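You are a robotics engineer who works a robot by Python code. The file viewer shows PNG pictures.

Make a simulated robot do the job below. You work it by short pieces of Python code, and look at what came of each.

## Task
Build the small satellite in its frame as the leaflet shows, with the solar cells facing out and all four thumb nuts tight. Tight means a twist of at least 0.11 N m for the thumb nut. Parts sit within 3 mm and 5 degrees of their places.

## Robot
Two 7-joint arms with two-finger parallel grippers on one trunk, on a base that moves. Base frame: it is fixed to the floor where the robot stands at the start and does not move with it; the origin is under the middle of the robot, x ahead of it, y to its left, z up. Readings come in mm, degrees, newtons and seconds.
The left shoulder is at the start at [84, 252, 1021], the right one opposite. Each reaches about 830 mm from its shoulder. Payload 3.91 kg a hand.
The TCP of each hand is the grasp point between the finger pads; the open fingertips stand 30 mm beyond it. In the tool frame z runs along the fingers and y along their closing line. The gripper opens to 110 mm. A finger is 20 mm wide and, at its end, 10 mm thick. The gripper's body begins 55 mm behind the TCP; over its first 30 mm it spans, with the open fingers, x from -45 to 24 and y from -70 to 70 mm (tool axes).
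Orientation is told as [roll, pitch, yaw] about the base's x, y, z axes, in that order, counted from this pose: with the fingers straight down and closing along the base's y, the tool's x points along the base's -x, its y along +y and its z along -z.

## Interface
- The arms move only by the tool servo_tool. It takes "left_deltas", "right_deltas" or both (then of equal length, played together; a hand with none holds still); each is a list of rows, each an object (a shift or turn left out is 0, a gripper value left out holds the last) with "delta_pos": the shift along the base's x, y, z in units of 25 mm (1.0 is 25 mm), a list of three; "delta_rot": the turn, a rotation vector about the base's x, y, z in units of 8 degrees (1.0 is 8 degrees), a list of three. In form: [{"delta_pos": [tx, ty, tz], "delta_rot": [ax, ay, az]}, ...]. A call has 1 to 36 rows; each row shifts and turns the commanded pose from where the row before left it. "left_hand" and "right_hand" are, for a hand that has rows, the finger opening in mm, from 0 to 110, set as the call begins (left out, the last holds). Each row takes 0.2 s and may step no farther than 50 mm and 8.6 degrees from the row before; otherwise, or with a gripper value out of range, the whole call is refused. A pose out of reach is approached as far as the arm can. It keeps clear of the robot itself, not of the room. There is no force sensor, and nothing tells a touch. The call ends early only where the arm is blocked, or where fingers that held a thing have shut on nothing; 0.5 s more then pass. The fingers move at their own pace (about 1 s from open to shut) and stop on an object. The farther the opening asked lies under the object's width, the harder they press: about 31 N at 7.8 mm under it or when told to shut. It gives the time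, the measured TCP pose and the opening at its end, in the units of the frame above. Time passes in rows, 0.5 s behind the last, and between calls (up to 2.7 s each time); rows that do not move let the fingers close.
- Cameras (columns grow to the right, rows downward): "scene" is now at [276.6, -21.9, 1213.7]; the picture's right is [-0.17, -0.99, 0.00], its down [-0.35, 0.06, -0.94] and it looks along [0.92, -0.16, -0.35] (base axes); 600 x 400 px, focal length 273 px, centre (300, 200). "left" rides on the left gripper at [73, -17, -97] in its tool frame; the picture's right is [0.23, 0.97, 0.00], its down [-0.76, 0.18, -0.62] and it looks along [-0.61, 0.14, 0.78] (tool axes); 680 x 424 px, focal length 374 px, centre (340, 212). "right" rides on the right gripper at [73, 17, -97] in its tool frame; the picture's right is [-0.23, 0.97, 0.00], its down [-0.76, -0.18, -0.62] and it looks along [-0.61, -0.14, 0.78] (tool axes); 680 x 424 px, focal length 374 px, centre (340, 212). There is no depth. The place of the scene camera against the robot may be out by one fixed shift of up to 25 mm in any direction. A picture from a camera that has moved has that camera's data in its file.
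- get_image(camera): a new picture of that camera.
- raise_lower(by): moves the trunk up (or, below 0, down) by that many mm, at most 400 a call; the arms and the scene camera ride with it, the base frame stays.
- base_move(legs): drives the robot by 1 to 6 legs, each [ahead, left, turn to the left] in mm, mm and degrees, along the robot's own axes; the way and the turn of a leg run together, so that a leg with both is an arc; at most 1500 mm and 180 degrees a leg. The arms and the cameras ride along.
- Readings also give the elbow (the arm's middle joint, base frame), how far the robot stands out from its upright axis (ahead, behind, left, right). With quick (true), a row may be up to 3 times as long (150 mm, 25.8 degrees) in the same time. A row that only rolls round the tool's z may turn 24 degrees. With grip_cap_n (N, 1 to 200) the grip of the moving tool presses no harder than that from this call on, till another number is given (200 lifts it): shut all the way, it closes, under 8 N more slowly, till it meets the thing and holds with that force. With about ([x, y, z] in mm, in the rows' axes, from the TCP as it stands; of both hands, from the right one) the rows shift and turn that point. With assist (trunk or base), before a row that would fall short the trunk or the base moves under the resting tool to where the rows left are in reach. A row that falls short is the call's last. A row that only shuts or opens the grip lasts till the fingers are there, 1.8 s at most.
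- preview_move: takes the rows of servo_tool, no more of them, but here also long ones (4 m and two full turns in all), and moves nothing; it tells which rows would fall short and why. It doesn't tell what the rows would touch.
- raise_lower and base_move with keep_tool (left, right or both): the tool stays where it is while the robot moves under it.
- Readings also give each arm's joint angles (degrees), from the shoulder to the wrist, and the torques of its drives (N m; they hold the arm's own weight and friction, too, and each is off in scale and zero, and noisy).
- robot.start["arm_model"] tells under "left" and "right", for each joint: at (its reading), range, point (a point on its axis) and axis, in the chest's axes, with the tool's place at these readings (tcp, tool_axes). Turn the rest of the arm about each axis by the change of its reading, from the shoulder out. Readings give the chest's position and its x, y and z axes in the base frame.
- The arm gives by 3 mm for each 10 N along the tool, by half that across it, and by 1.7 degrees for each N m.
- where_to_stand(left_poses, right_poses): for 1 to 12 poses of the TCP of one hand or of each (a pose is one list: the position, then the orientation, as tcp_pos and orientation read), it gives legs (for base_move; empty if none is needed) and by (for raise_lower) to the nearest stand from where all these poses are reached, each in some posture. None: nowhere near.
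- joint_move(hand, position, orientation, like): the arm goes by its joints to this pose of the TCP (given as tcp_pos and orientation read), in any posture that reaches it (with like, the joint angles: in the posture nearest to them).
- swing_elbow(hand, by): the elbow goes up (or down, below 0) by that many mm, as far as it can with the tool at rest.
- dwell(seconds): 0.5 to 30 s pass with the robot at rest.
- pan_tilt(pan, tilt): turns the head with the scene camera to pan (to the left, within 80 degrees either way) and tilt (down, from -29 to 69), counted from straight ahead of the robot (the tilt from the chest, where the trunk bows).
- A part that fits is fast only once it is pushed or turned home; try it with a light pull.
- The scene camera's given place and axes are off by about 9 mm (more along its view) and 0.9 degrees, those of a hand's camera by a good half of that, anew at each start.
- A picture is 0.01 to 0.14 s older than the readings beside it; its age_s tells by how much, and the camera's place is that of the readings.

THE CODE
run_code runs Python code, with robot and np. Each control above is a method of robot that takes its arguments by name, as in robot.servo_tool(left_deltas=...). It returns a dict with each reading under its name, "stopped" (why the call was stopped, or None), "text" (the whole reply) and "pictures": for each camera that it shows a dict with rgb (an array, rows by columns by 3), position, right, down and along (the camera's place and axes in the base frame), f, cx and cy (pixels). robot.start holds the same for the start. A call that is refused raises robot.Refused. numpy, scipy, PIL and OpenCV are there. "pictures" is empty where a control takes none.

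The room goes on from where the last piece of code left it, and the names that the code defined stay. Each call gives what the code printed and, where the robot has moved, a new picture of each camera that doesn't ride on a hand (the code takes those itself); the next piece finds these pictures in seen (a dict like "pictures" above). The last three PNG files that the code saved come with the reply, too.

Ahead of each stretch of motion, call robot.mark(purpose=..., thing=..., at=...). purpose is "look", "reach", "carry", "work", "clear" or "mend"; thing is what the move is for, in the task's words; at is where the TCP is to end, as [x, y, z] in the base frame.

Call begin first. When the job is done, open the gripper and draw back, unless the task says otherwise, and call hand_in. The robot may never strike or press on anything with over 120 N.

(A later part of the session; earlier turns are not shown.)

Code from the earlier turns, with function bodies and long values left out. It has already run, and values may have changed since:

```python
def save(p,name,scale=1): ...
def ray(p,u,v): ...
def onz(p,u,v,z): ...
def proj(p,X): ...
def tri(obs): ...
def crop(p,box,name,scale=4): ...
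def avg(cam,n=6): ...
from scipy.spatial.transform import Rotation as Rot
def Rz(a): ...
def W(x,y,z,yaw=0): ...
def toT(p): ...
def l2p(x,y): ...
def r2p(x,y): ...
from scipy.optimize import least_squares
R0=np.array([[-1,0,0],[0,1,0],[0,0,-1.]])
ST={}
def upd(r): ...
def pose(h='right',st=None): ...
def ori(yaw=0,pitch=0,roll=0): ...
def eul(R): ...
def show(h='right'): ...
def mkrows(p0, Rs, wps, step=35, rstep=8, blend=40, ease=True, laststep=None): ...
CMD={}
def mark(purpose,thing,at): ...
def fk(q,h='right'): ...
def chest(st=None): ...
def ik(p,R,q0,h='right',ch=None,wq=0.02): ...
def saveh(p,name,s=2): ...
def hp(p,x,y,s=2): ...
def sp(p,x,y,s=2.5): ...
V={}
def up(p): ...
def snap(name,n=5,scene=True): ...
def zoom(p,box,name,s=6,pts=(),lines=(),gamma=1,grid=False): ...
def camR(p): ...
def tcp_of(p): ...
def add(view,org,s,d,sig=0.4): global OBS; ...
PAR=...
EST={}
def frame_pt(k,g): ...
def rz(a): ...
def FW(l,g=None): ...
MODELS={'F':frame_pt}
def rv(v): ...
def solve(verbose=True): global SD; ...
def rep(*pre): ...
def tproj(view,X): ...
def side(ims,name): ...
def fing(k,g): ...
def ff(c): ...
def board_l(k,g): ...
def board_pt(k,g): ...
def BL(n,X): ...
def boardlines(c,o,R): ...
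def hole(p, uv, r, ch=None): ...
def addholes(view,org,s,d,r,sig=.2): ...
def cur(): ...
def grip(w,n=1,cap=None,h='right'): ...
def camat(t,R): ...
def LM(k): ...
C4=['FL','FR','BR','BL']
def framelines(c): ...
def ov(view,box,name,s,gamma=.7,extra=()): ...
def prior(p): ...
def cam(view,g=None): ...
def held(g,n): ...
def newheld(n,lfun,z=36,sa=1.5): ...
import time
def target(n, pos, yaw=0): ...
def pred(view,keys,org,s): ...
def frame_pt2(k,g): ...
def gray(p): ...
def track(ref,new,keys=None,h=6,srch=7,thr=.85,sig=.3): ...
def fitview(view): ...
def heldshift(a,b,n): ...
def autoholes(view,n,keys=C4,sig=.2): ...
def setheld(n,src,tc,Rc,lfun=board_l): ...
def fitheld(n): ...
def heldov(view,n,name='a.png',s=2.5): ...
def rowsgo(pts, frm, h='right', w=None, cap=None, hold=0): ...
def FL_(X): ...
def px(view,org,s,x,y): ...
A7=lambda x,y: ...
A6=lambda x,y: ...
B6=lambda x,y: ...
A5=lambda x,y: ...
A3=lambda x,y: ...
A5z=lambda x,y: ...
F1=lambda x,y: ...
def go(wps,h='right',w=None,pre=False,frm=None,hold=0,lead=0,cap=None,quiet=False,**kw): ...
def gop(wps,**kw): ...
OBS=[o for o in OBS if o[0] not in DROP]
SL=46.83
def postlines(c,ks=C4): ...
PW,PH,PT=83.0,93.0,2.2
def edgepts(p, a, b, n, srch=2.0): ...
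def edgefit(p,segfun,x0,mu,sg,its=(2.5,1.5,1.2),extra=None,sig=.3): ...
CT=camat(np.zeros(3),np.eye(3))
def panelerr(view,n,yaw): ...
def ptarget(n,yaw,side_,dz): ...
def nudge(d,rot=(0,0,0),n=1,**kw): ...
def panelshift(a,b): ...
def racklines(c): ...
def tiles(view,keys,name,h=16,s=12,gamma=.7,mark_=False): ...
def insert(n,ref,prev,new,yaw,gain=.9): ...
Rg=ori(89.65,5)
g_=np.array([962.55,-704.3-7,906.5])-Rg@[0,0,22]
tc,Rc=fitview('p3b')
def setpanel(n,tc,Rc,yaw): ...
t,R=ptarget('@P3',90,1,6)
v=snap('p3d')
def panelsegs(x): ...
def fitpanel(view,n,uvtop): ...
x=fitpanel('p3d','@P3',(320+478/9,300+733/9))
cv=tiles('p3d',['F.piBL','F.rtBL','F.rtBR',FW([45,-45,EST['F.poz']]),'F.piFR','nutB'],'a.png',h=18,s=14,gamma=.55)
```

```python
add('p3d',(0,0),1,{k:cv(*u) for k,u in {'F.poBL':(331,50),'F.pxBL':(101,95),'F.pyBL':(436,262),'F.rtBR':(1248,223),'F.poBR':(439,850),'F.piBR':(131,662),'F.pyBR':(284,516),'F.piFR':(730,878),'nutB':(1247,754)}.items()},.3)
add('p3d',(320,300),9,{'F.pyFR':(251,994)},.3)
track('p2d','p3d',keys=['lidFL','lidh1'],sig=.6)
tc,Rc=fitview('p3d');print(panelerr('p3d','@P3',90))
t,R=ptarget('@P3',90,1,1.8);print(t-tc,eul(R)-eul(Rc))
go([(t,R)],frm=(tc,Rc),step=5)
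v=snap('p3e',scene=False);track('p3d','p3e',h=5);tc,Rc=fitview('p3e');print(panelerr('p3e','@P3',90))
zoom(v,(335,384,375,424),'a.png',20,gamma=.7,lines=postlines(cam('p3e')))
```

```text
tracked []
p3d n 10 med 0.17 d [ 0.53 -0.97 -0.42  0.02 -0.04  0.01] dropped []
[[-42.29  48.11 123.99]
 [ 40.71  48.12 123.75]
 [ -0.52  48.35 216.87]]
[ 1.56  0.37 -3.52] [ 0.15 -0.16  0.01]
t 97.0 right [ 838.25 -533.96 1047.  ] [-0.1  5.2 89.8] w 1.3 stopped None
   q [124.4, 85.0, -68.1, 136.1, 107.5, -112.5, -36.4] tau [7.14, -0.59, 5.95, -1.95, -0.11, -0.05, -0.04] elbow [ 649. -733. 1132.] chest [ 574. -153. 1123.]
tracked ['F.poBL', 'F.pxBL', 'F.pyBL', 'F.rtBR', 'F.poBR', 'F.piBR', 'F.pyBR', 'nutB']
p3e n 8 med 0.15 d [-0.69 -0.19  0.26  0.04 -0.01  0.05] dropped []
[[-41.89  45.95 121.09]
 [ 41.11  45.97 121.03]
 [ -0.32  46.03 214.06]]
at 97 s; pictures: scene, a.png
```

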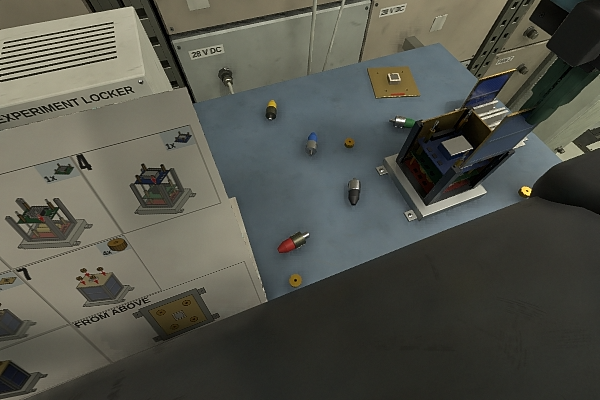

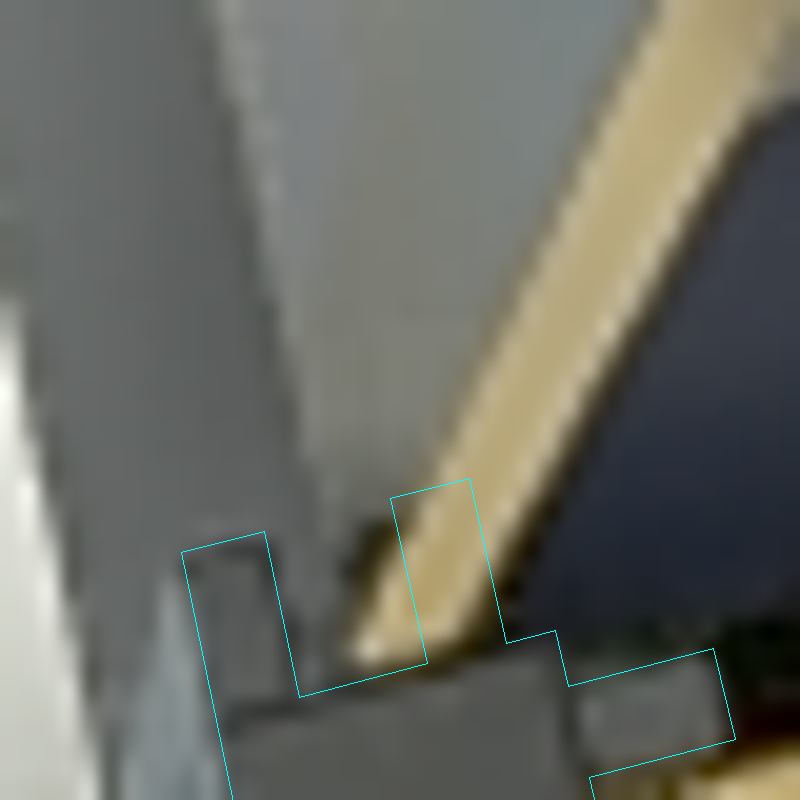

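```python
nudge([-.5,.2,-1.5])
v=snap('p3f',scene=False);track('p3d','p3f',h=5);tc,Rc=fitview('p3f');print(panelerr('p3f','@P3',90))
zoom(v,(335,384,375,424),'a.png',20,gamma=.7,lines=postlines(cam('p3f')))
```

```text
t 97.6 right [ 836.16 -532.78 1044.8 ] [-0.1  5.3 89.8] w 1.3 stopped None
   q [124.1, 85.2, -68.2, 136.3, 107.3, -112.2, -36.3] tau [6.97, -0.6, 5.81, -1.87, -0.1, -0.03, -0.04] elbow [ 645. -736. 1128.] chest [ 574. -153. 1123.]
tracked ['F.poBL', 'F.pxBL', 'F.pyBL', 'F.rtBR', 'F.poBR', 'F.piBR', 'F.pyBR', 'F.piFR', 'nutB']
p3f n 9 med 0.21 d [ 0.04 -0.37  0.34  0.04 -0.02 -0.  ] dropped []
[[-41.55  46.63 119.64]
 [ 41.45  46.59 119.43]
 [  0.18  46.7  212.53]]
at 98 s; pictures: scene, a.png
```

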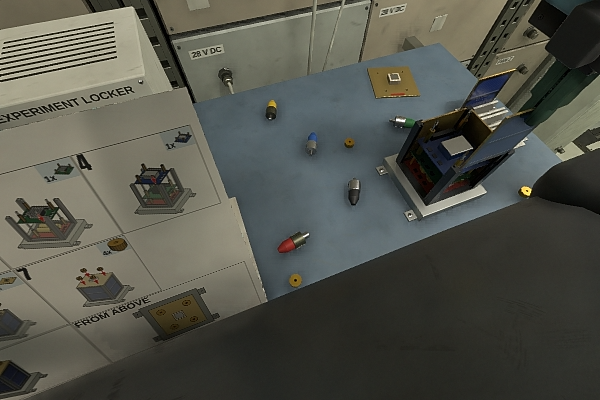

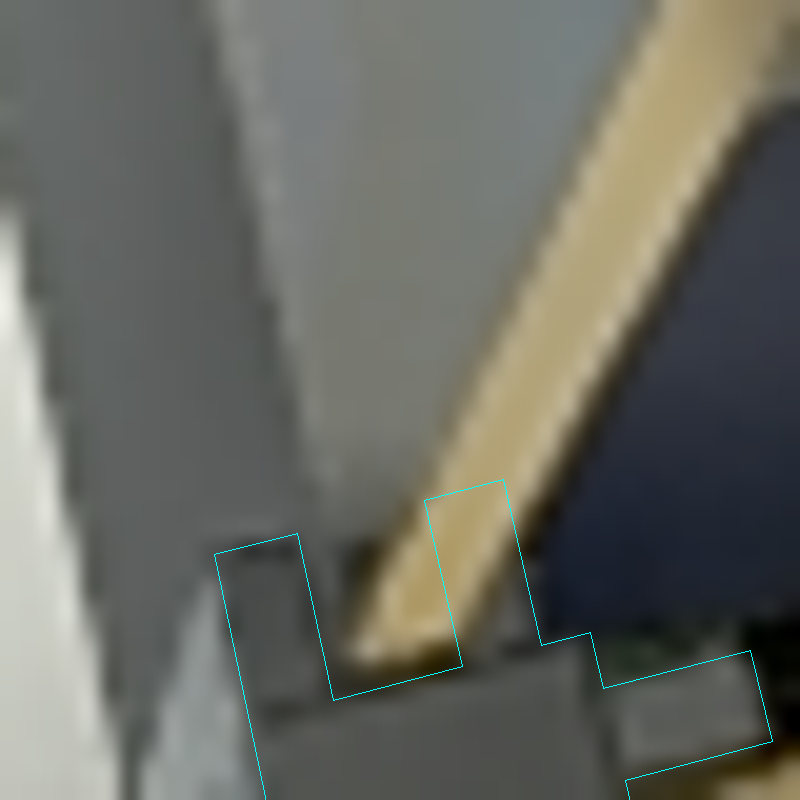

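```python
def panelshift(a,b):
    s=panelsegs(x); out=[]
    for i,k in ((0,0),(2,0)):
        ea,eb=edgepts(V[a],*s[i],8),edgepts(V[b],*s[i],8); d=s[i][1]-s[i][0]; n_=np.array([-d[1],d[0]])/np.linalg.norm(d)
        out.append(round(float(np.median(eb@n_)-np.median(ea@n_)),2))
    return out
def insert(n,ref,prev,new,yaw,side_,gain=.5):
    e=panelerr(prev,n,yaw); d=rz(yaw)@[(-41.6-e[0,0])*gain,(side_*SL-e[:2,1].mean())*gain,0]; h=e[:2,2].min()-EST['F.poz']
    rowsgo([(d+[0,0,-max(.3,h-.4)],None),(d+[0,0,-h-1.2],None),(d+[0,0,-h-4],None)],(np.zeros(3),np.eye(3)))
    v=snap(new,scene=False);track(ref,new,h=5);tc,Rc=fitview(new);e=panelerr(new,n,yaw);ps=panelshift(ref,new);print(e,ps)
    return (e[:2,2].max()<EST['F.poz']-3.0 and np.abs(ps).max()<.3),tc,Rc
ok,tc,Rc=insert('@P3','p3d','p3f','p3g',90,1);v=V['p3g'];last='p3g'
if ok:
    t,R=ptarget('@P3',90,1,-93.6)
    gop([(t,R)],frm=(tc,Rc),step=11)
    v=snap('p3h');last='p3h';print(panelerr('p3h','@P3',90))
zoom(v,(0,100,680,424),'a.png',2.3,gamma=.8,lines=postlines(cam(last)))
```

```text
t 98.5 right [ 835.98 -533.13 1040.4 ] [-0.1  5.2 89.8] w 1.3 stopped None
   q [123.5, 85.5, -68.6, 136.7, 106.6, -111.5, -36.5] tau [7.27, -0.61, 5.83, -1.53, -0.11, -0.02, -0.03] elbow [ 646. -733. 1128.] chest [ 574. -153. 1123.]
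tracked ['F.poBL', 'F.pxBL', 'F.pyBL', 'F.rtBR', 'F.poBR', 'F.piBR', 'F.pyBR', 'F.piFR', 'nutB']
p3g n 9 med 0.2 d [ 0.7   0.06 -0.15  0.02 -0.03  0.01] dropped []
[[-41.71  46.6  114.54]
 [ 41.29  46.49 114.42]
 [ -0.08  46.71 207.48]] [0.12, 0.0]
10 every row is in reach
t 100.8 right [ 835.72 -532.1   950.  ] [-0.1  5.3 89.8] w 1.3 stopped None
   q [111.2, 89.5, -76.2, 141.3, 91.6, -98.1, -38.2] tau [6.83, 1.87, 6.22, -0.19, -0.06, -0.06, -0.01] elbow [ 625. -739. 1117.] chest [ 574. -153. 1123.]
[[-40.74  47.28  25.  ]
 [ 42.26  47.26  24.82]
 [  0.96  47.36 117.91]]
at 101 s; pictures: scene, a.png
```

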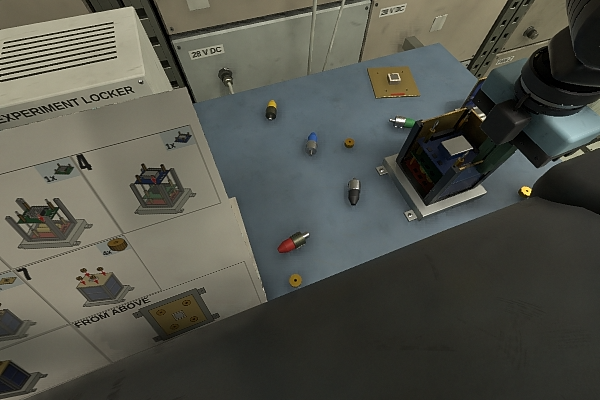

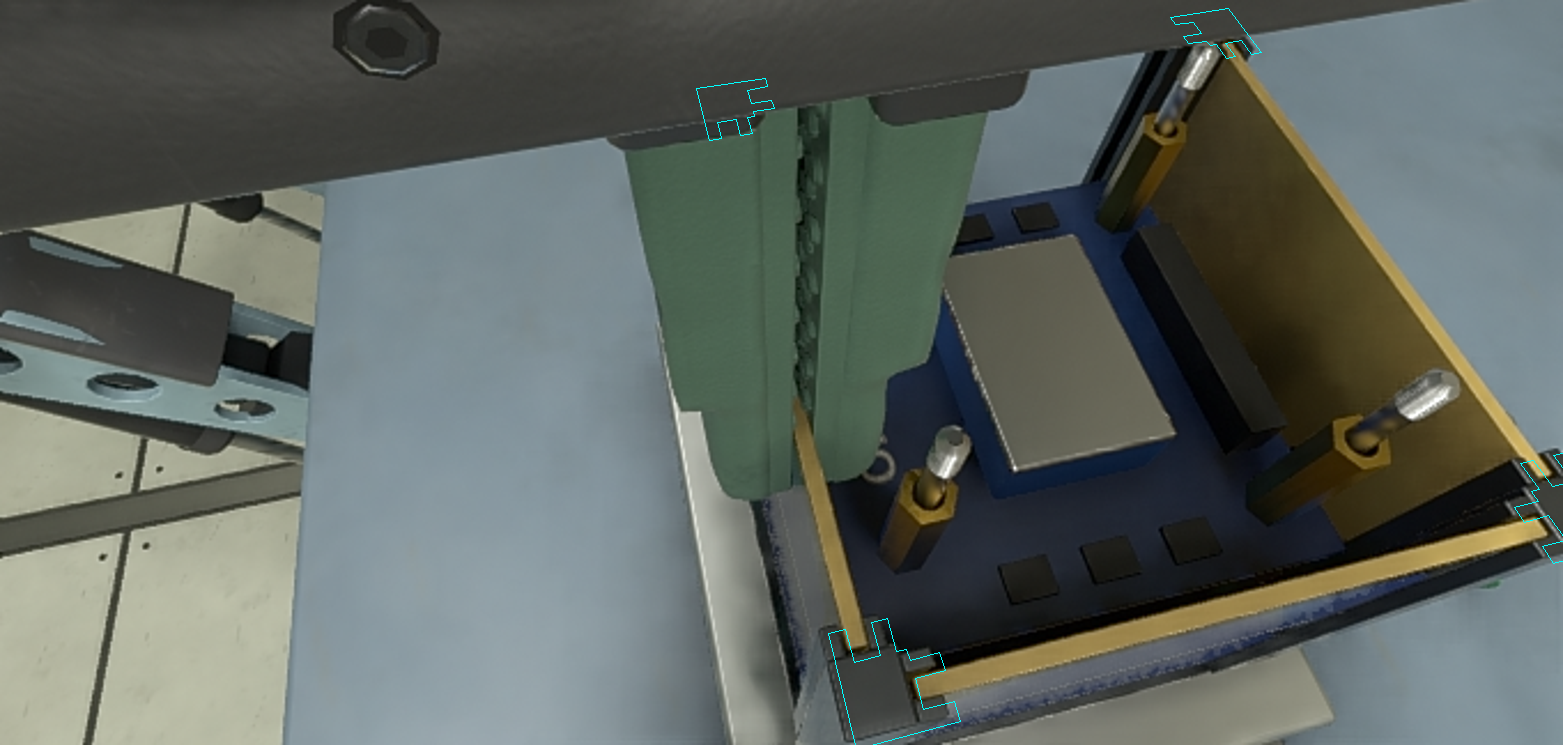

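```python
Rg=ori(89.65);g_=np.array([992.6,-717,928.5])
mark('reach','fourth solar panel',g_)
gop([(np.r_[t[:2],1000],None),((945,-660,998),ori(89.65,2)),(g_+[0,0,36],Rg)],frm=CMD['right'],step=32,blend=16,lead=1,w=16)
v=snap('p4a');track('p3a','p4a',thr=.8);tc,Rc=fitview('p4a');print(tc,eul(Rc))
zoom(v,(0,100,680,424),'a.png',2.3,gamma=.8,lines=racklines(cam('p4a'))[2:])
```

```text
12 every row is in reach
t 103.9 right [ 993.75 -716.67  965.4 ] [ 0.2 -0.2 89.9] w 16.6 stopped None
   q [115.0, 78.1, -78.3, 85.3, 88.9, -98.3, -82.8] tau [11.68, 1.4, 7.67, 0.72, -0.09, 0.08, 0.03] elbow [ 692. -725. 1113.] chest [ 574. -153. 1123.]
tracked ['F.scFR', 'F.baFR', 'F.eoFR', 'F.eiFR', 'lidh2']
p4a n 5 med 0.35 d [-0.27 -0.82 -0.27 -0.03  0.09 -0.07] dropped []
[ 993.34 -717.06  964.65] [ 0.29 -0.22 89.8 ]
at 104 s; pictures: scene, a.png
```

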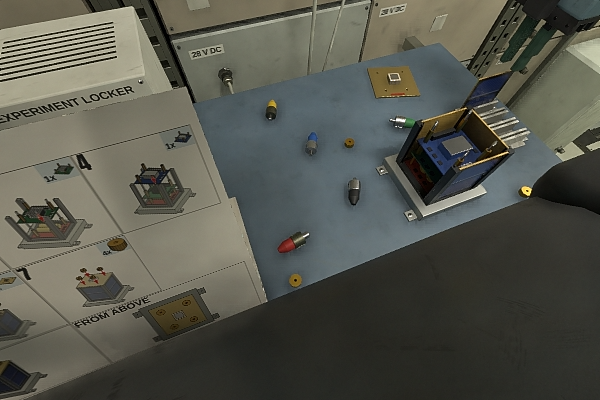

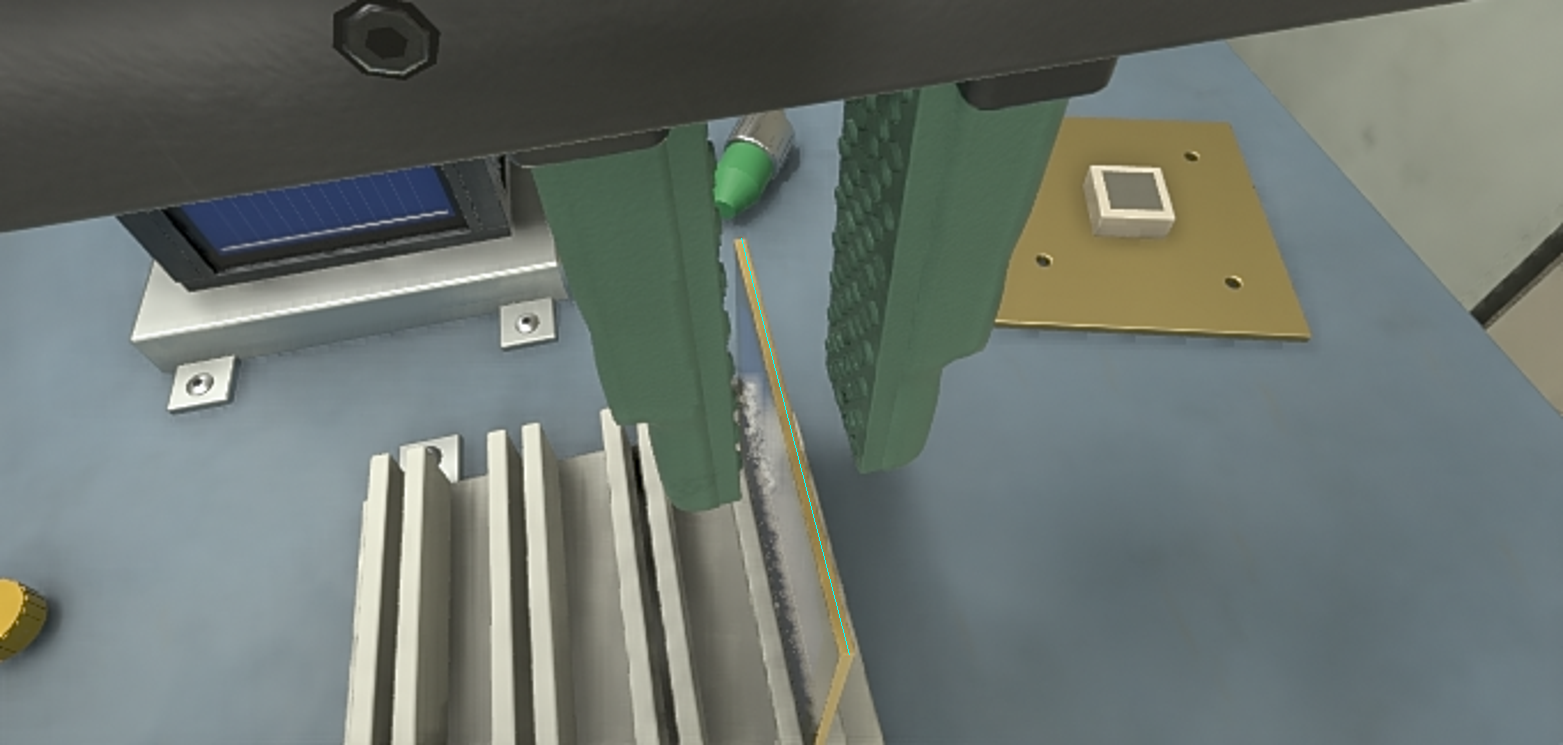

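```python
go([(g_+[0,0,22],Rg),(g_,None)],frm=(tc,Rc),step=14,blend=8)
v=snap('p4b',scene=False);track('p4a','p4b',thr=.8);tc,Rc=fitview('p4b');print(tc,g_,eul(Rc))
grip(0)
setpanel('@P4',tc,Rc,90)
t,R=ptarget('@P4',0,1,6);print(t,eul(R))
mark('carry','fourth solar panel',t-[0,0,100])
if ST['right_width']>0.5:
    gop([(np.r_[tc[:2],970],None),((950,-630,1066),ori(55)),(np.r_[t[:2],1066],R),(t,None)],frm=(tc,Rc),step=32,blend=12,rstep=8.4)
v=snap('p4d');print(prior(v)[0]);zoom(v,(0,100,680,424),'a.png',2.3,gamma=.8,lines=postlines(cam('p4d')));zoom(v,(320,300,385,424),'b.png',9,gamma=.7)
cv=tiles('p4d',['F.piBR','F.rtBR','F.rtFR','F.rtFL','F.pxFL','F.pxFR'],'c.png',h=18,s=14,gamma=.55)
```

```text
t 105.1 right [ 992.11 -715.71  929.7 ] [-0.2  0.  89.4] w 16.6 stopped None
   q [110.7, 79.1, -79.4, 86.6, 88.3, -92.4, -82.0] tau [11.72, 2.53, 7.85, 0.57, -0.01, 0.06, -0.01] elbow [ 686. -726. 1108.] chest [ 574. -153. 1123.]
tracked ['F.scFR', 'F.baFR', 'F.eoFR', 'F.eiFR', 'lidh2']
p4b n 5 med 0.35 d [ 0.51 -1.19 -0.1  -0.03  0.05 -0.09] dropped []
[ 992.34 -717.42  928.65] [ 992.6 -717.   928.5] [-0.14  0.04 89.3 ]
t 105.7 right [ 992.33 -715.27  929.7 ] [-0.2  0.  89.4] w 1.2 stopped None
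   q [110.7, 79.1, -79.4, 86.6, 88.3, -92.5, -82.0] tau [11.45, 2.58, 7.96, 0.24, -0.02, 0.02, -0.03] elbow [ 686. -726. 1108.] chest [ 574. -153. 1123.]
[ 870.3  -481.78 1049.41] [-0.05  0.04 -0.23]
14 every row is in reach
t 109.0 right [ 870.01 -480.22 1050.1 ] [ 0.2 -0.1  0.2] w 1.2 stopped None
   q [128.9, 75.2, -74.0, 132.2, 109.9, -106.8, 60.3] tau [9.38, -1.62, 6.07, -1.71, -0.05, 0.09, -0.04] elbow [ 699. -721. 1141.] chest [ 574. -154. 1123.]
[ 869.55 -480.4  1050.6 ]
at 109 s; pictures: scene, a.png, b.png, c.png
```

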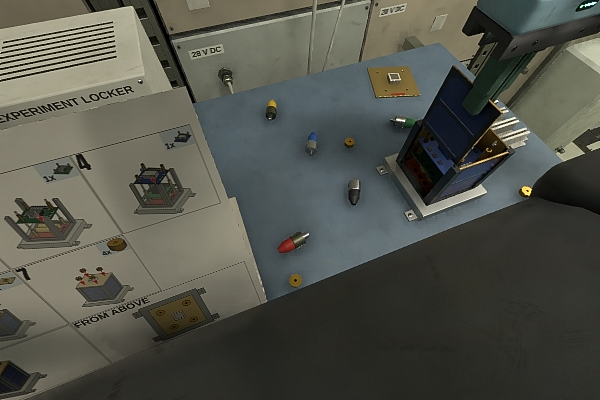

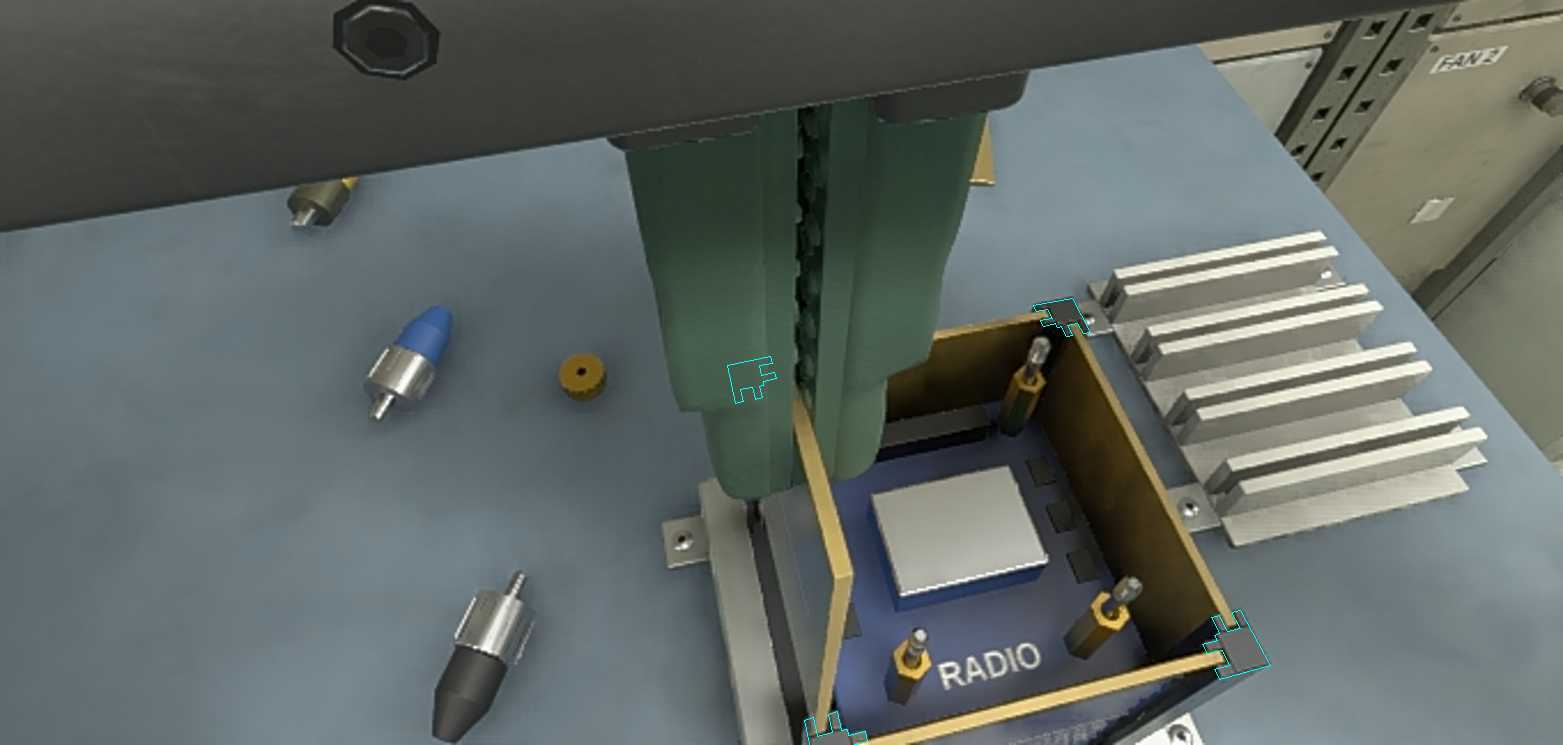

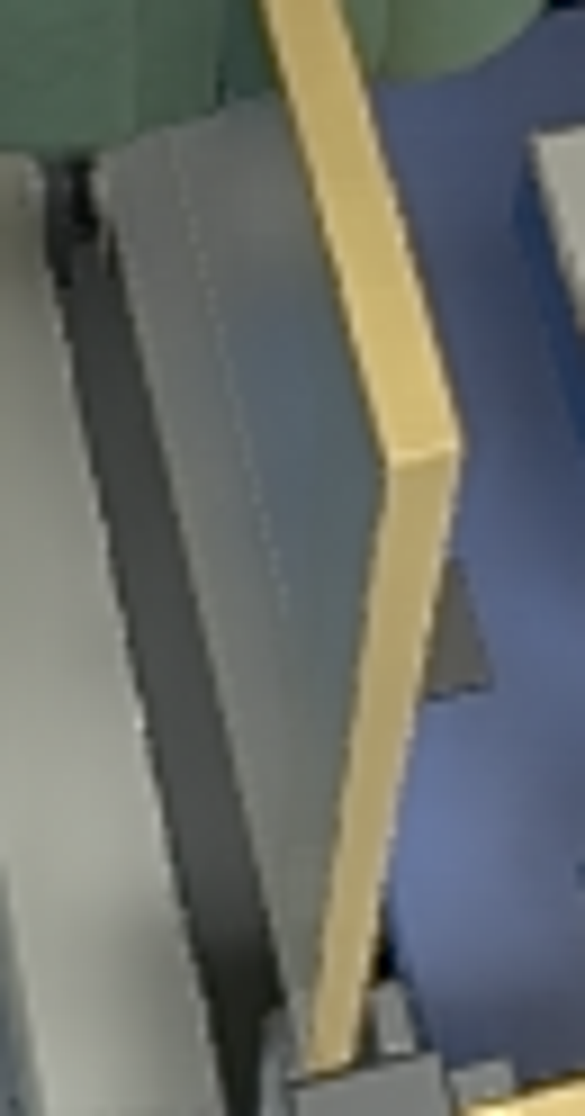

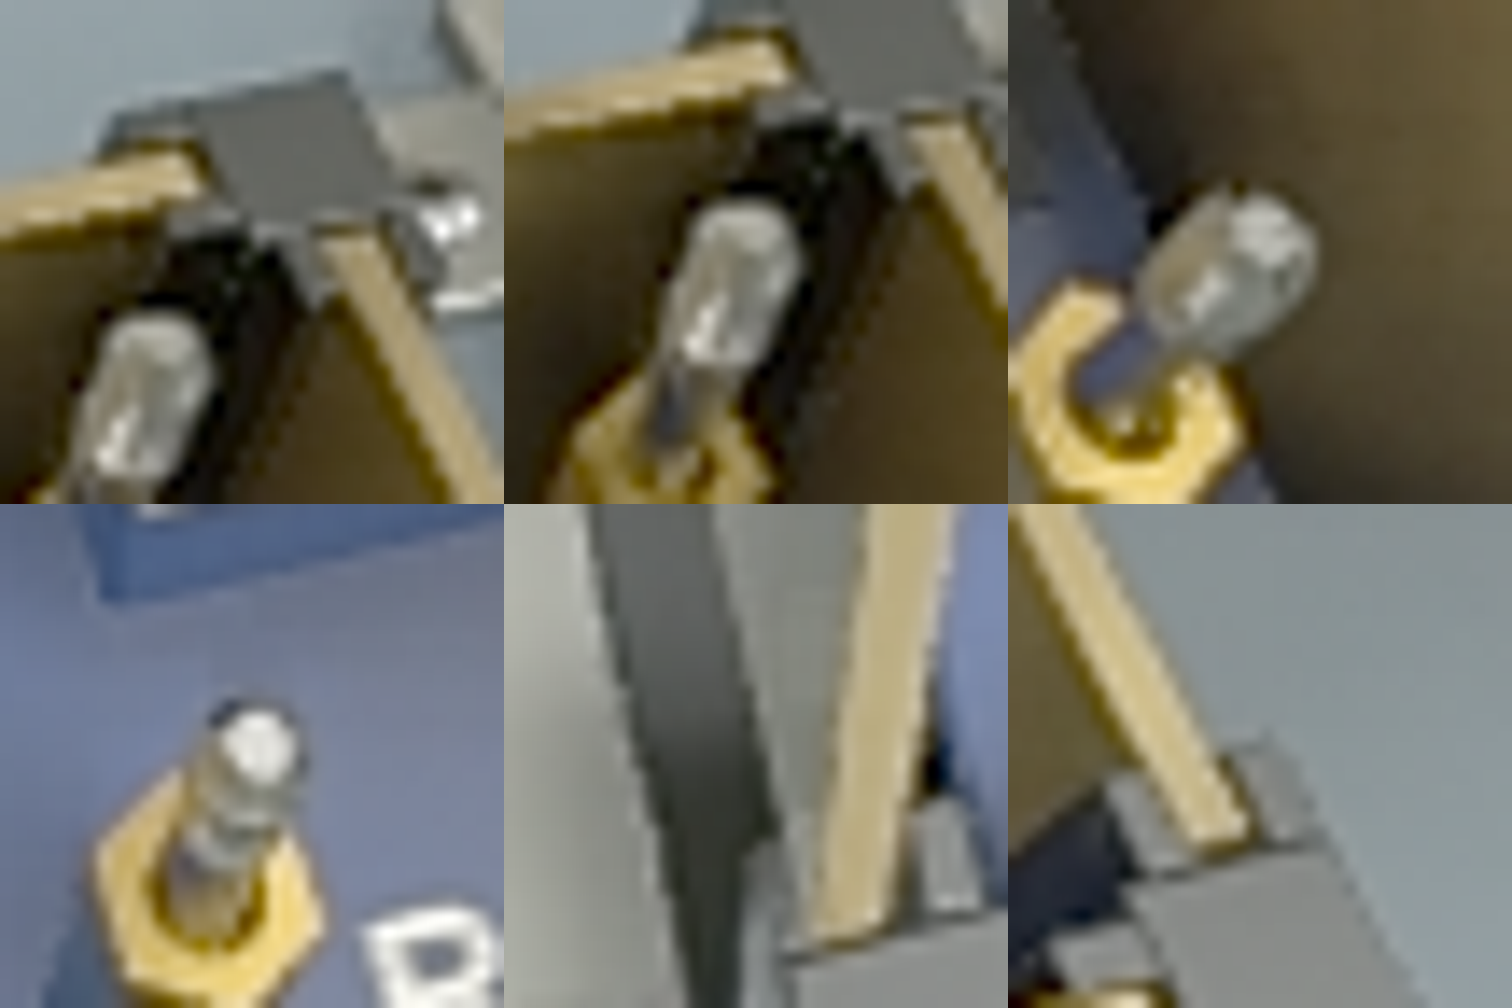

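```python
x=fitpanel('p4d','@P4',(320+424/9,300+458/9))
add('p4d',(0,0),1,{k:cv(*u) for k,u in {'F.poBR':(347,68),'F.pyBR':(112,115),'F.piBR':(243,246),'F.rtBR':(748,226),'F.rtFR':(1266,228),'F.rtFL':(257,748),'F.pxFR':(1272,733),'F.piFR':(1118,887)}.items()},.3)
add('p4d',(320,300),9,{'F.piFL':(436,1050)},.3)
track('p1d','p4d',keys=['nutB','F.eoBL','F.eiBL','F.scBL','rc','rd','rk2','re'],sig=.4)
tc,Rc=fitview('p4d');print(panelerr('p4d','@P4',0))
t,R=ptarget('@P4',0,1,1.6);print(t-tc,eul(R)-eul(Rc))
def toward(t,R,tc,Rc,g=.7):
    return np.r_[tc[:2]+g*(t-tc)[:2],t[2]], Rot.from_rotvec(g*Rot.from_matrix(R@Rc.T).as_rotvec()).as_matrix()@Rc
go([toward(t,R,tc,Rc)],frm=(tc,Rc),step=5)
v=snap('p4e',scene=False);track('p4d','p4e',h=5);tc,Rc=fitview('p4e');print(panelerr('p4e','@P4',0))
zoom(v,(335,384,375,424),'a.png',20,gamma=.7,lines=postlines(cam('p4e')))
```

```text
edge n/mean/sd [(14, -0.06, 0.15), (15, 0.03, 0.11), (13, -0.07, 0.09), (13, 0.06, 0.09), (22, -0.06, 0.06), (2, 0.03, 0.06), (2, -0.15, 0.0)]
@P4 [-12.83   0.03 106.34   0.05  -0.04   0.    93.     2.2 ] [-12.62  -0.01 106.27   0.07   0.06   0.05  93.03   2.31] [0.13 0.06 0.59 0.05 0.11 0.07 0.49 0.03]
tracked ['rc', 'rd', 're', 'rk2', 'F.eiBL', 'F.scBL', 'nutB']
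p4d n 16 med 0.18 d [-0.38  0.23 -0.58 -0.02 -0.04 -0.01] dropped []
[[-43.12  48.57 125.24]
 [ 39.87  49.2  125.32]
 [ -1.72  48.5  218.28]]
[ 1.62 -1.52 -5.11] [-0.24  0.06 -0.43]
t 109.6 right [ 872.07 -480.59 1044.9 ] [-0.3  0.2 -0.3] w 1.2 stopped None
   q [128.3, 75.1, -74.5, 132.2, 108.9, -106.7, 60.5] tau [9.6, -2.04, 6.21, -1.81, -0.04, 0.04, -0.01] elbow [ 703. -720. 1137.] chest [ 574. -153. 1123.]
tracked ['F.poBR', 'F.pyBR', 'F.piBR', 'F.rtBR', 'F.rtFR', 'F.rtFL', 'F.pxFR', 'F.piFR', 'rc', 'rd', 're', 'rk2', 'F.eiBL', 'F.scBL', 'nutB']
p4e n 15 med 0.21 d [-0.46  0.27  0.27  0.03 -0.07  0.05] dropped []
[[-41.63  47.14 120.05]
 [ 41.37  47.17 119.8 ]
 [  0.15  47.58 212.93]]
at 110 s; pictures: scene, a.png
```

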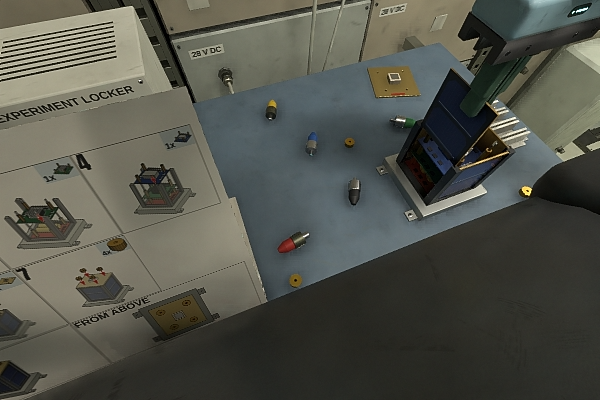

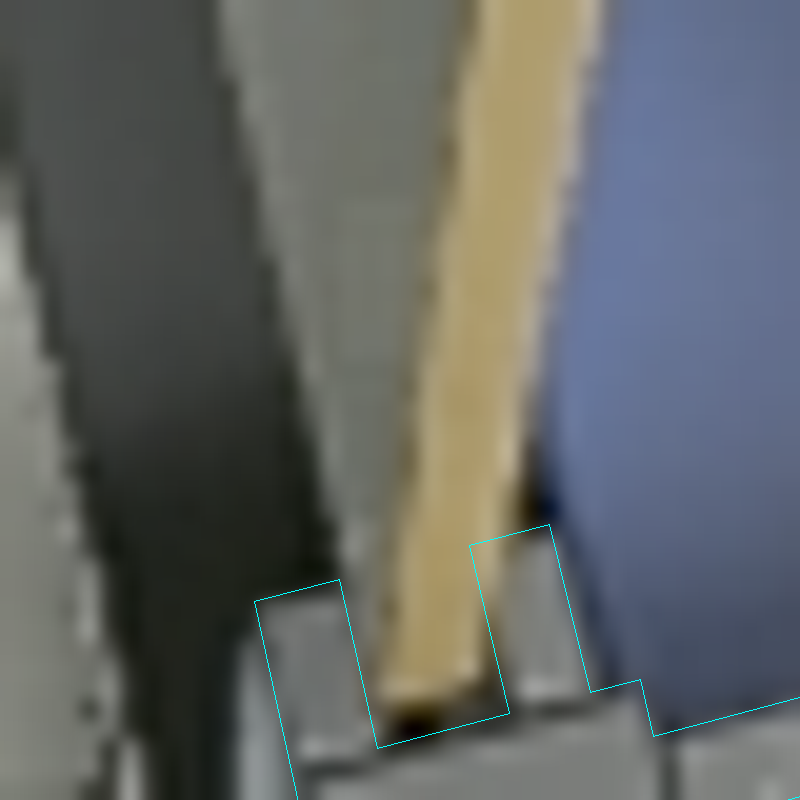

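```python
ok,tc,Rc=insert('@P4','p4d','p4e','p4g',0,1,gain=.7);v=V['p4g'];last='p4g'
if ok:
    t,R=ptarget('@P4',0,1,-93.6)
    gop([(t,R)],frm=(tc,Rc),step=11)
    v=snap('p4h');last='p4h';print(panelerr('p4h','@P4',0))
zoom(v,(0,100,680,424),'a.png',2.3,gamma=.8,lines=postlines(cam(last)))
```

```text
t 110.7 right [ 872.6  -480.42 1039.1 ] [-0.3  0.1 -0.3] w 1.2 stopped None
   q [127.5, 75.4, -74.7, 132.6, 108.1, -106.0, 60.3] tau [9.48, -0.92, 6.26, -1.48, 0.01, -0.11, -0.05] elbow [ 700. -720. 1138.] chest [ 574. -154. 1123.]
tracked ['F.pyBR', 'F.piBR', 'F.rtBR', 'F.rtFR', 'F.rtFL', 'F.pxFR', 'F.piFR', 'F.piFL', 'rc', 'rd', 're', 'rk2', 'F.eiBL', 'F.scBL', 'nutB']
p4g n 15 med 0.19 d [-0.44 -0.41  0.13 -0.01 -0.02 -0.01] dropped []
[[-41.49  47.08 114.68]
 [ 41.51  47.06 114.5 ]
 [  0.21  47.46 207.59]] [-0.06, 0.0]
10 every row is in reach
t 113.1 right [ 870.76 -481.61  950.2 ] [ 0.2 -0.1 -0.3] w 1.2 stopped None
   q [115.5, 79.1, -80.4, 137.0, 94.3, -94.6, 58.3] tau [8.83, 0.75, 6.35, -0.14, -0.06, 0.09, -0.01] elbow [ 686. -728. 1112.] chest [ 574. -154. 1123.]
[[-42.1   47.12  25.36]
 [ 40.9   47.06  25.32]
 [ -0.56  46.7  118.34]]
at 113 s; pictures: scene, a.png
```

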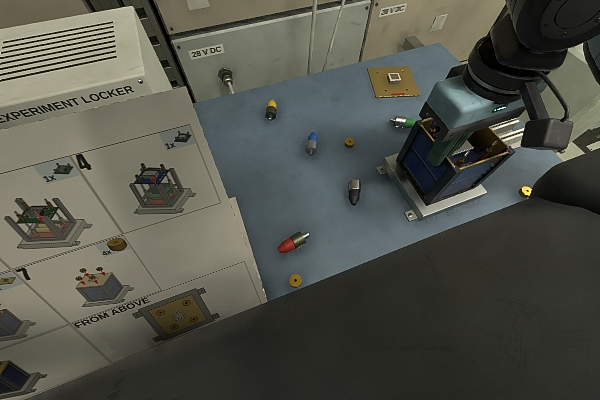

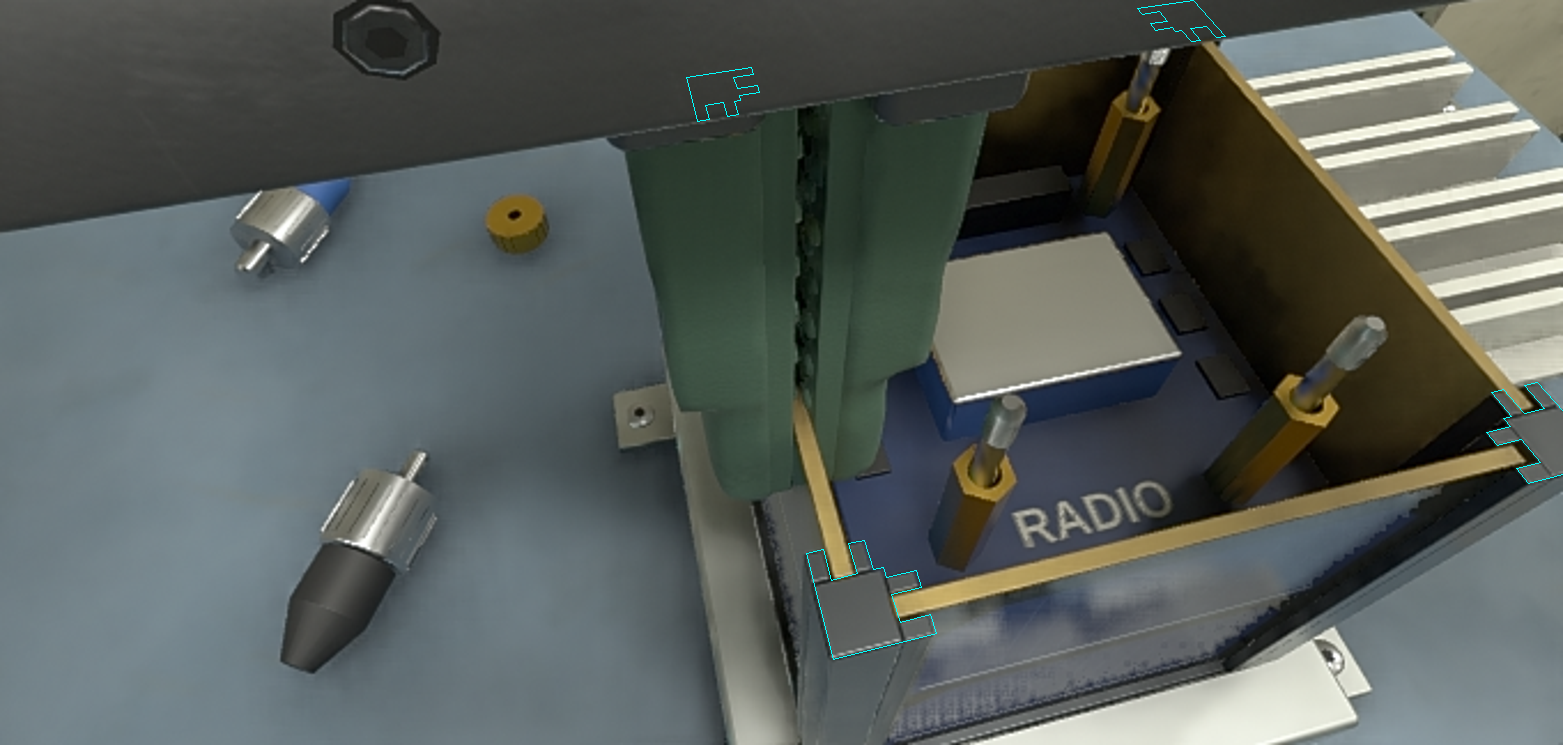

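```python
PAR.update({'L.x':(1148,20),'L.y':(-601,20),'L.yaw':(-11,10),'l.h':(50.3,1),'l.t':(2.5,1),'l.bh':(11,3),'l.bz':(12,4)})
def lid_l(k,g):
    sx=1 if k[1]=='B' else -1; sy=1 if k[2]=='L' else -1
    l={'c':(g['l.h'],g['l.h'],g['l.t']),'h':(g['F.rx'+k[1]],g['F.ry'+k[1]],g['l.t']),'k':(g['l.bh'],g['l.bh'],g['l.bz'])}[k[0]]
    return np.array([sx*l[0],sy*l[1],l[2]])
MODELS['L']=lambda k,g: np.array([g['L.x'],g['L.y'],g['Z']])+rz(g['L.yaw'])@lid_l(k[2:],g)
OBS=[(o[0],{'lidFL':'L.cFL','lidh1':'L.hFL','lidh2':'L.hBL'}.get(o[1],o[1]))+tuple(o[2:]) for o in OBS]
add('b1',(0,80),2.2,{'L.hBL':(1223,281.5),'L.hBR':(1429.5,289),'L.hFL':(1324,472.5),'L.cFL':(1239,544),'L.cBR':(1468,243),'L.kBL':(1329,312),'L.kBR':(1418,314),'L.kFR':(1464,393),'L.kFL':(1367,389)},.45)
add('p3a',(0,100),2.3,{'L.hFR':(1122.5,216),'L.hBR':(1311,240),'L.cFR':(1074,279),'L.cBR':(1386,295),'L.cBL':(1299,76),'L.kFL':(1169,120),'L.kBL':(1240,122),'L.kBR':(1255,176),'L.kFR':(1182,173)},.45)
KEEP={'r2','r3','r5','f1','red1','red2','red3','red4','red6','red7','red10','g1','b1','b2','p1a','p1d','p2d','p3a','p3d','p4d'}
def solve2(extra=()):
    global OBS
    al=OBS; OBS=[o for o in al if o[0] in KEEP|set(extra)]
    try: solve()
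    finally: OBS=al
t0=time.time();solve2();rep('F','Z','c','@.','L','l','nut');print(time.time()-t0)
```

```text
rms 0.2797166206505636 outl [('f1', 'F.pbFL', [-0.5, 1.2]), ('red1', '@.Lf.76', [0.1, 1.6])]
F.x 882.95±0.29; F.y -528.52±0.23; F.yaw -0.21±0.06; Z 818.42±0.66; F.scx 50.09±0.11; F.scy 74.05±0.15; F.scz 4.65±0.42; F.ba 64.13±0.14; F.baz 18.67±0.49; F.eo 58.71±0.13; F.ei 41.30±0.12; F.ey 80.76±0.14; F.ez 2.40±0.37; F.po 50.37±0.07; F.poz 118.75±0.39; F.rxB 30.93±0.07; F.rxF 31.06±0.06; F.ryB 29.98±0.05; F.ryF 24.00±0.04; F.rtz 131.13±0.39; F.rbz 25.26±0.45; c0 -12.45±0.33; c3 -0.14±0.03; c1 -2.77±0.14; c4 -0.21±0.04; c2 9.07±0.53; c5 -0.09±0.06; @.z 30.05±0.29; @.hw 9.71±0.09; @.x 0.76±0.36; @.dy 0.11±0.17; F.pw 8.17±0.05; F.ll 3.64±0.05; L.x 1143.02±0.42; L.y -603.28±0.40; L.yaw -16.79±0.12; l.h 50.39±0.14; l.t 3.10±0.46; l.bh 12.24±0.08; l.bz 14.12±0.46; nutC:0 797.22±0.38; nutC:1 -667.48±0.34; nutC:2 830.70±0.68; nutB:0 1009.32±0.37; nutB:1 -424.91±0.27; nutB:2 830.83±0.64
3.6147775650024414
at 113 s; pictures: none, as the robot has not moved
```

```python
Z=EST['Z'];Rg=ori(EST['L.yaw']);g_=np.array([EST['L.x'],EST['L.y'],Z+35.3])
mark('reach','top plate',g_)
gop([(np.r_[t[:2],1003],None),((990,-530,1003),ori(-8)),(g_+[-8,2,55],Rg)],frm=CMD['right'],step=36,blend=16,lead=1,w=20)
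v=snap('l1')
def lidov(view,name='a.png'):
    c=cam(view); zoom(V[view],(0,100,680,424),name,2.3,gamma=.8,lines=[proj(c,[LM('L.%s'%a+k) for k in C4+C4[:1]]) for a in 'ck'],pts=proj(c,[LM('L.h'+k) for k in C4]))
lidov('l1');zoom(V['s_l1'],(360,80,540,240),'b.png',5,gamma=.7)
```

```text
13 every row is in reach
t 116.4 right [1134.7  -601.05  910.7 ] [  0.3   0.  -16.4] w 20.2 stopped None
   q [113.4, 49.8, -82.8, 62.5, 85.8, -91.1, 29.0] tau [19.9, 1.37, 6.79, 0.85, -0.06, 0.09, 0.04] elbow [ 827. -642. 1095.] chest [ 573. -153. 1123.]
at 116 s; pictures: scene, a.png, b.png
```

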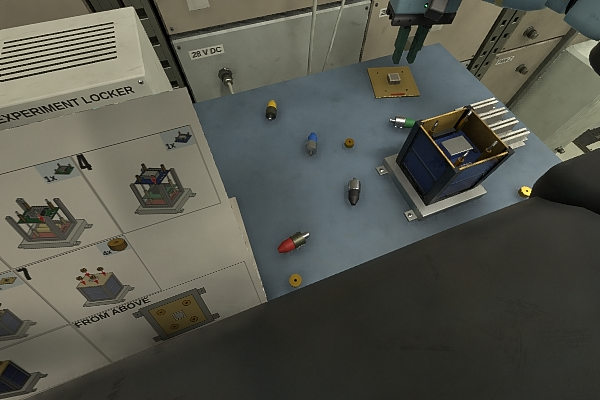

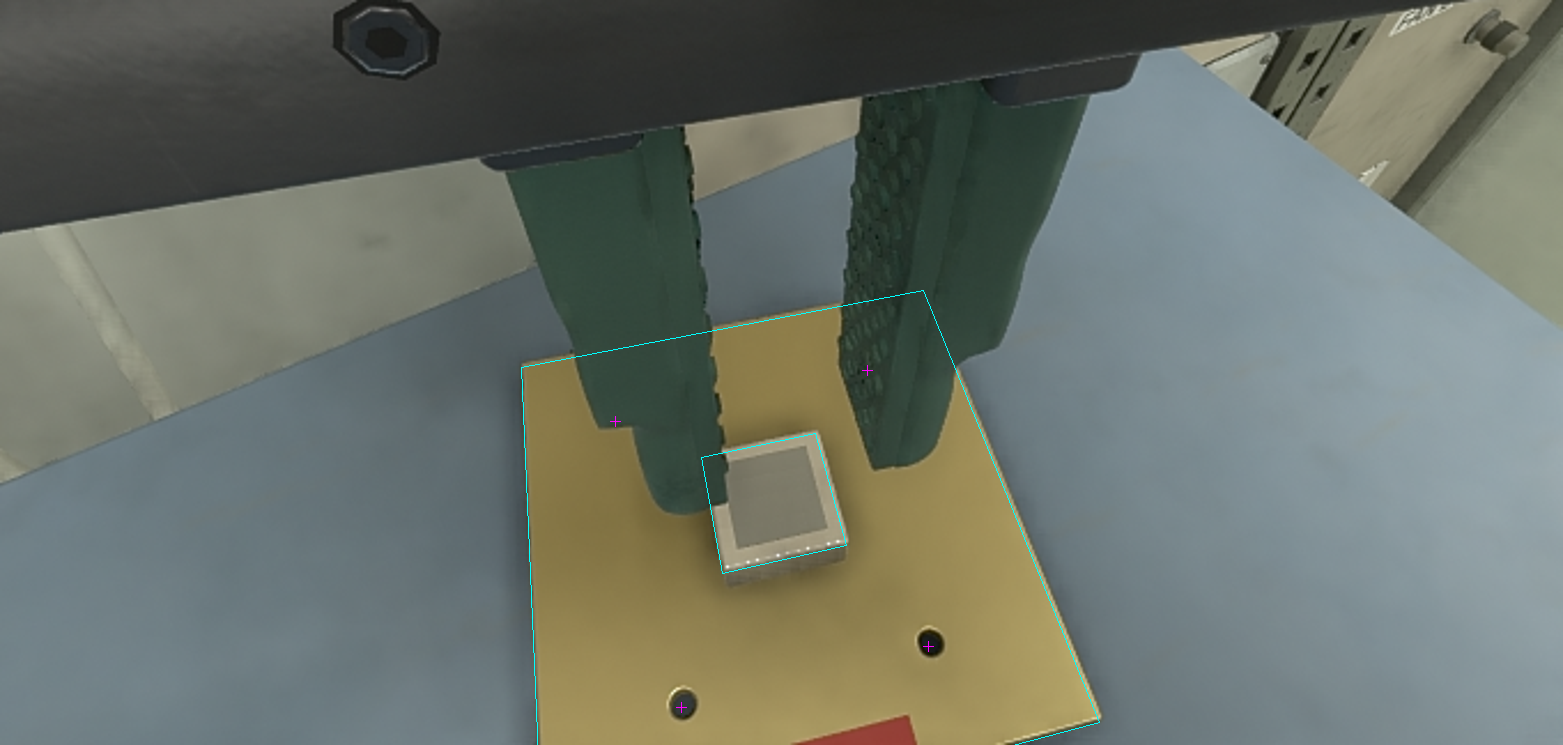

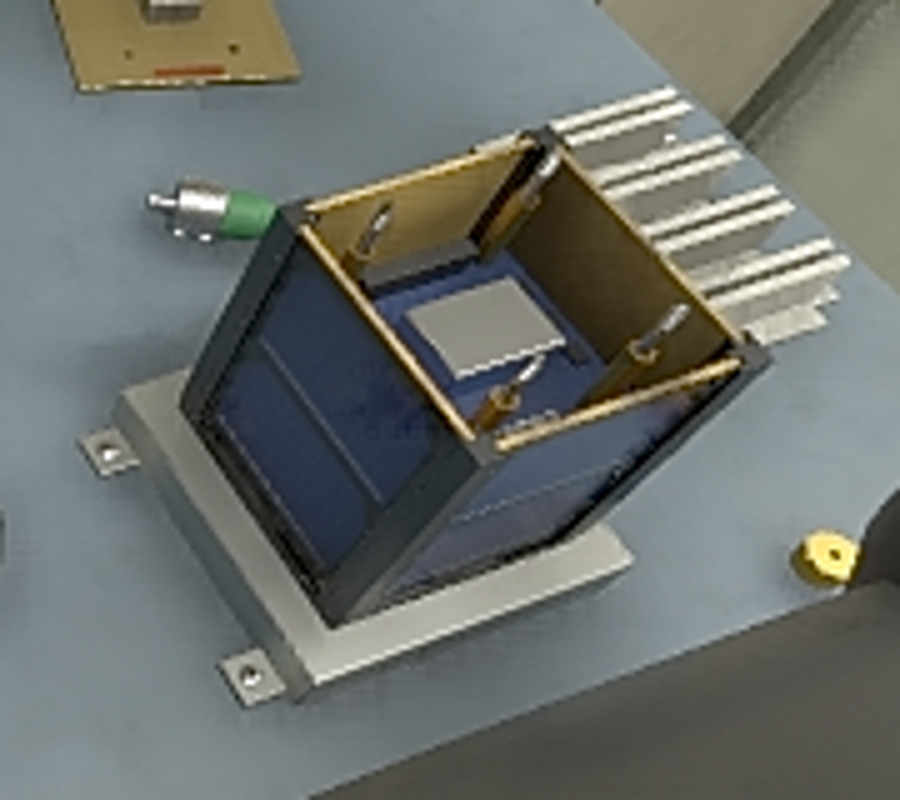

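```python
add('l1',(0,100),2.3,{'L.hFL':(682.5,703),'L.hFR':(930,642),'L.cBL':(521,364),'L.cFR':(1102,718),'L.kBR':(818,431)},.4)
tc,Rc=fitview('l1')
go([(g_+[0,0,25],Rg),(g_,None)],frm=(tc,Rc),step=16,blend=12,w=44)
v=snap('l2',scene=False);lidov('l2')
cv=tiles('l2',['L.hFL','L.hFR','L.hBR','L.cFR'],'b.png',h=19,s=10,gamma=.8)
```

```text
l1 n 5 med 0.27 d [-0.32  0.5  -0.75  0.    0.01 -0.01] dropped []
t 117.8 right [1145.14 -604.35  852.8 ] [ -0.2   0.2 -17. ] w 44.1 stopped None
   q [109.5, 46.7, -85.4, 56.6, 85.8, -84.8, 27.0] tau [18.84, 1.86, 6.48, 0.98, 0.0, 0.06, 0.03] elbow [ 840. -626. 1076.] chest [ 574. -154. 1122.]
at 118 s; pictures: scene, a.png, b.png
```

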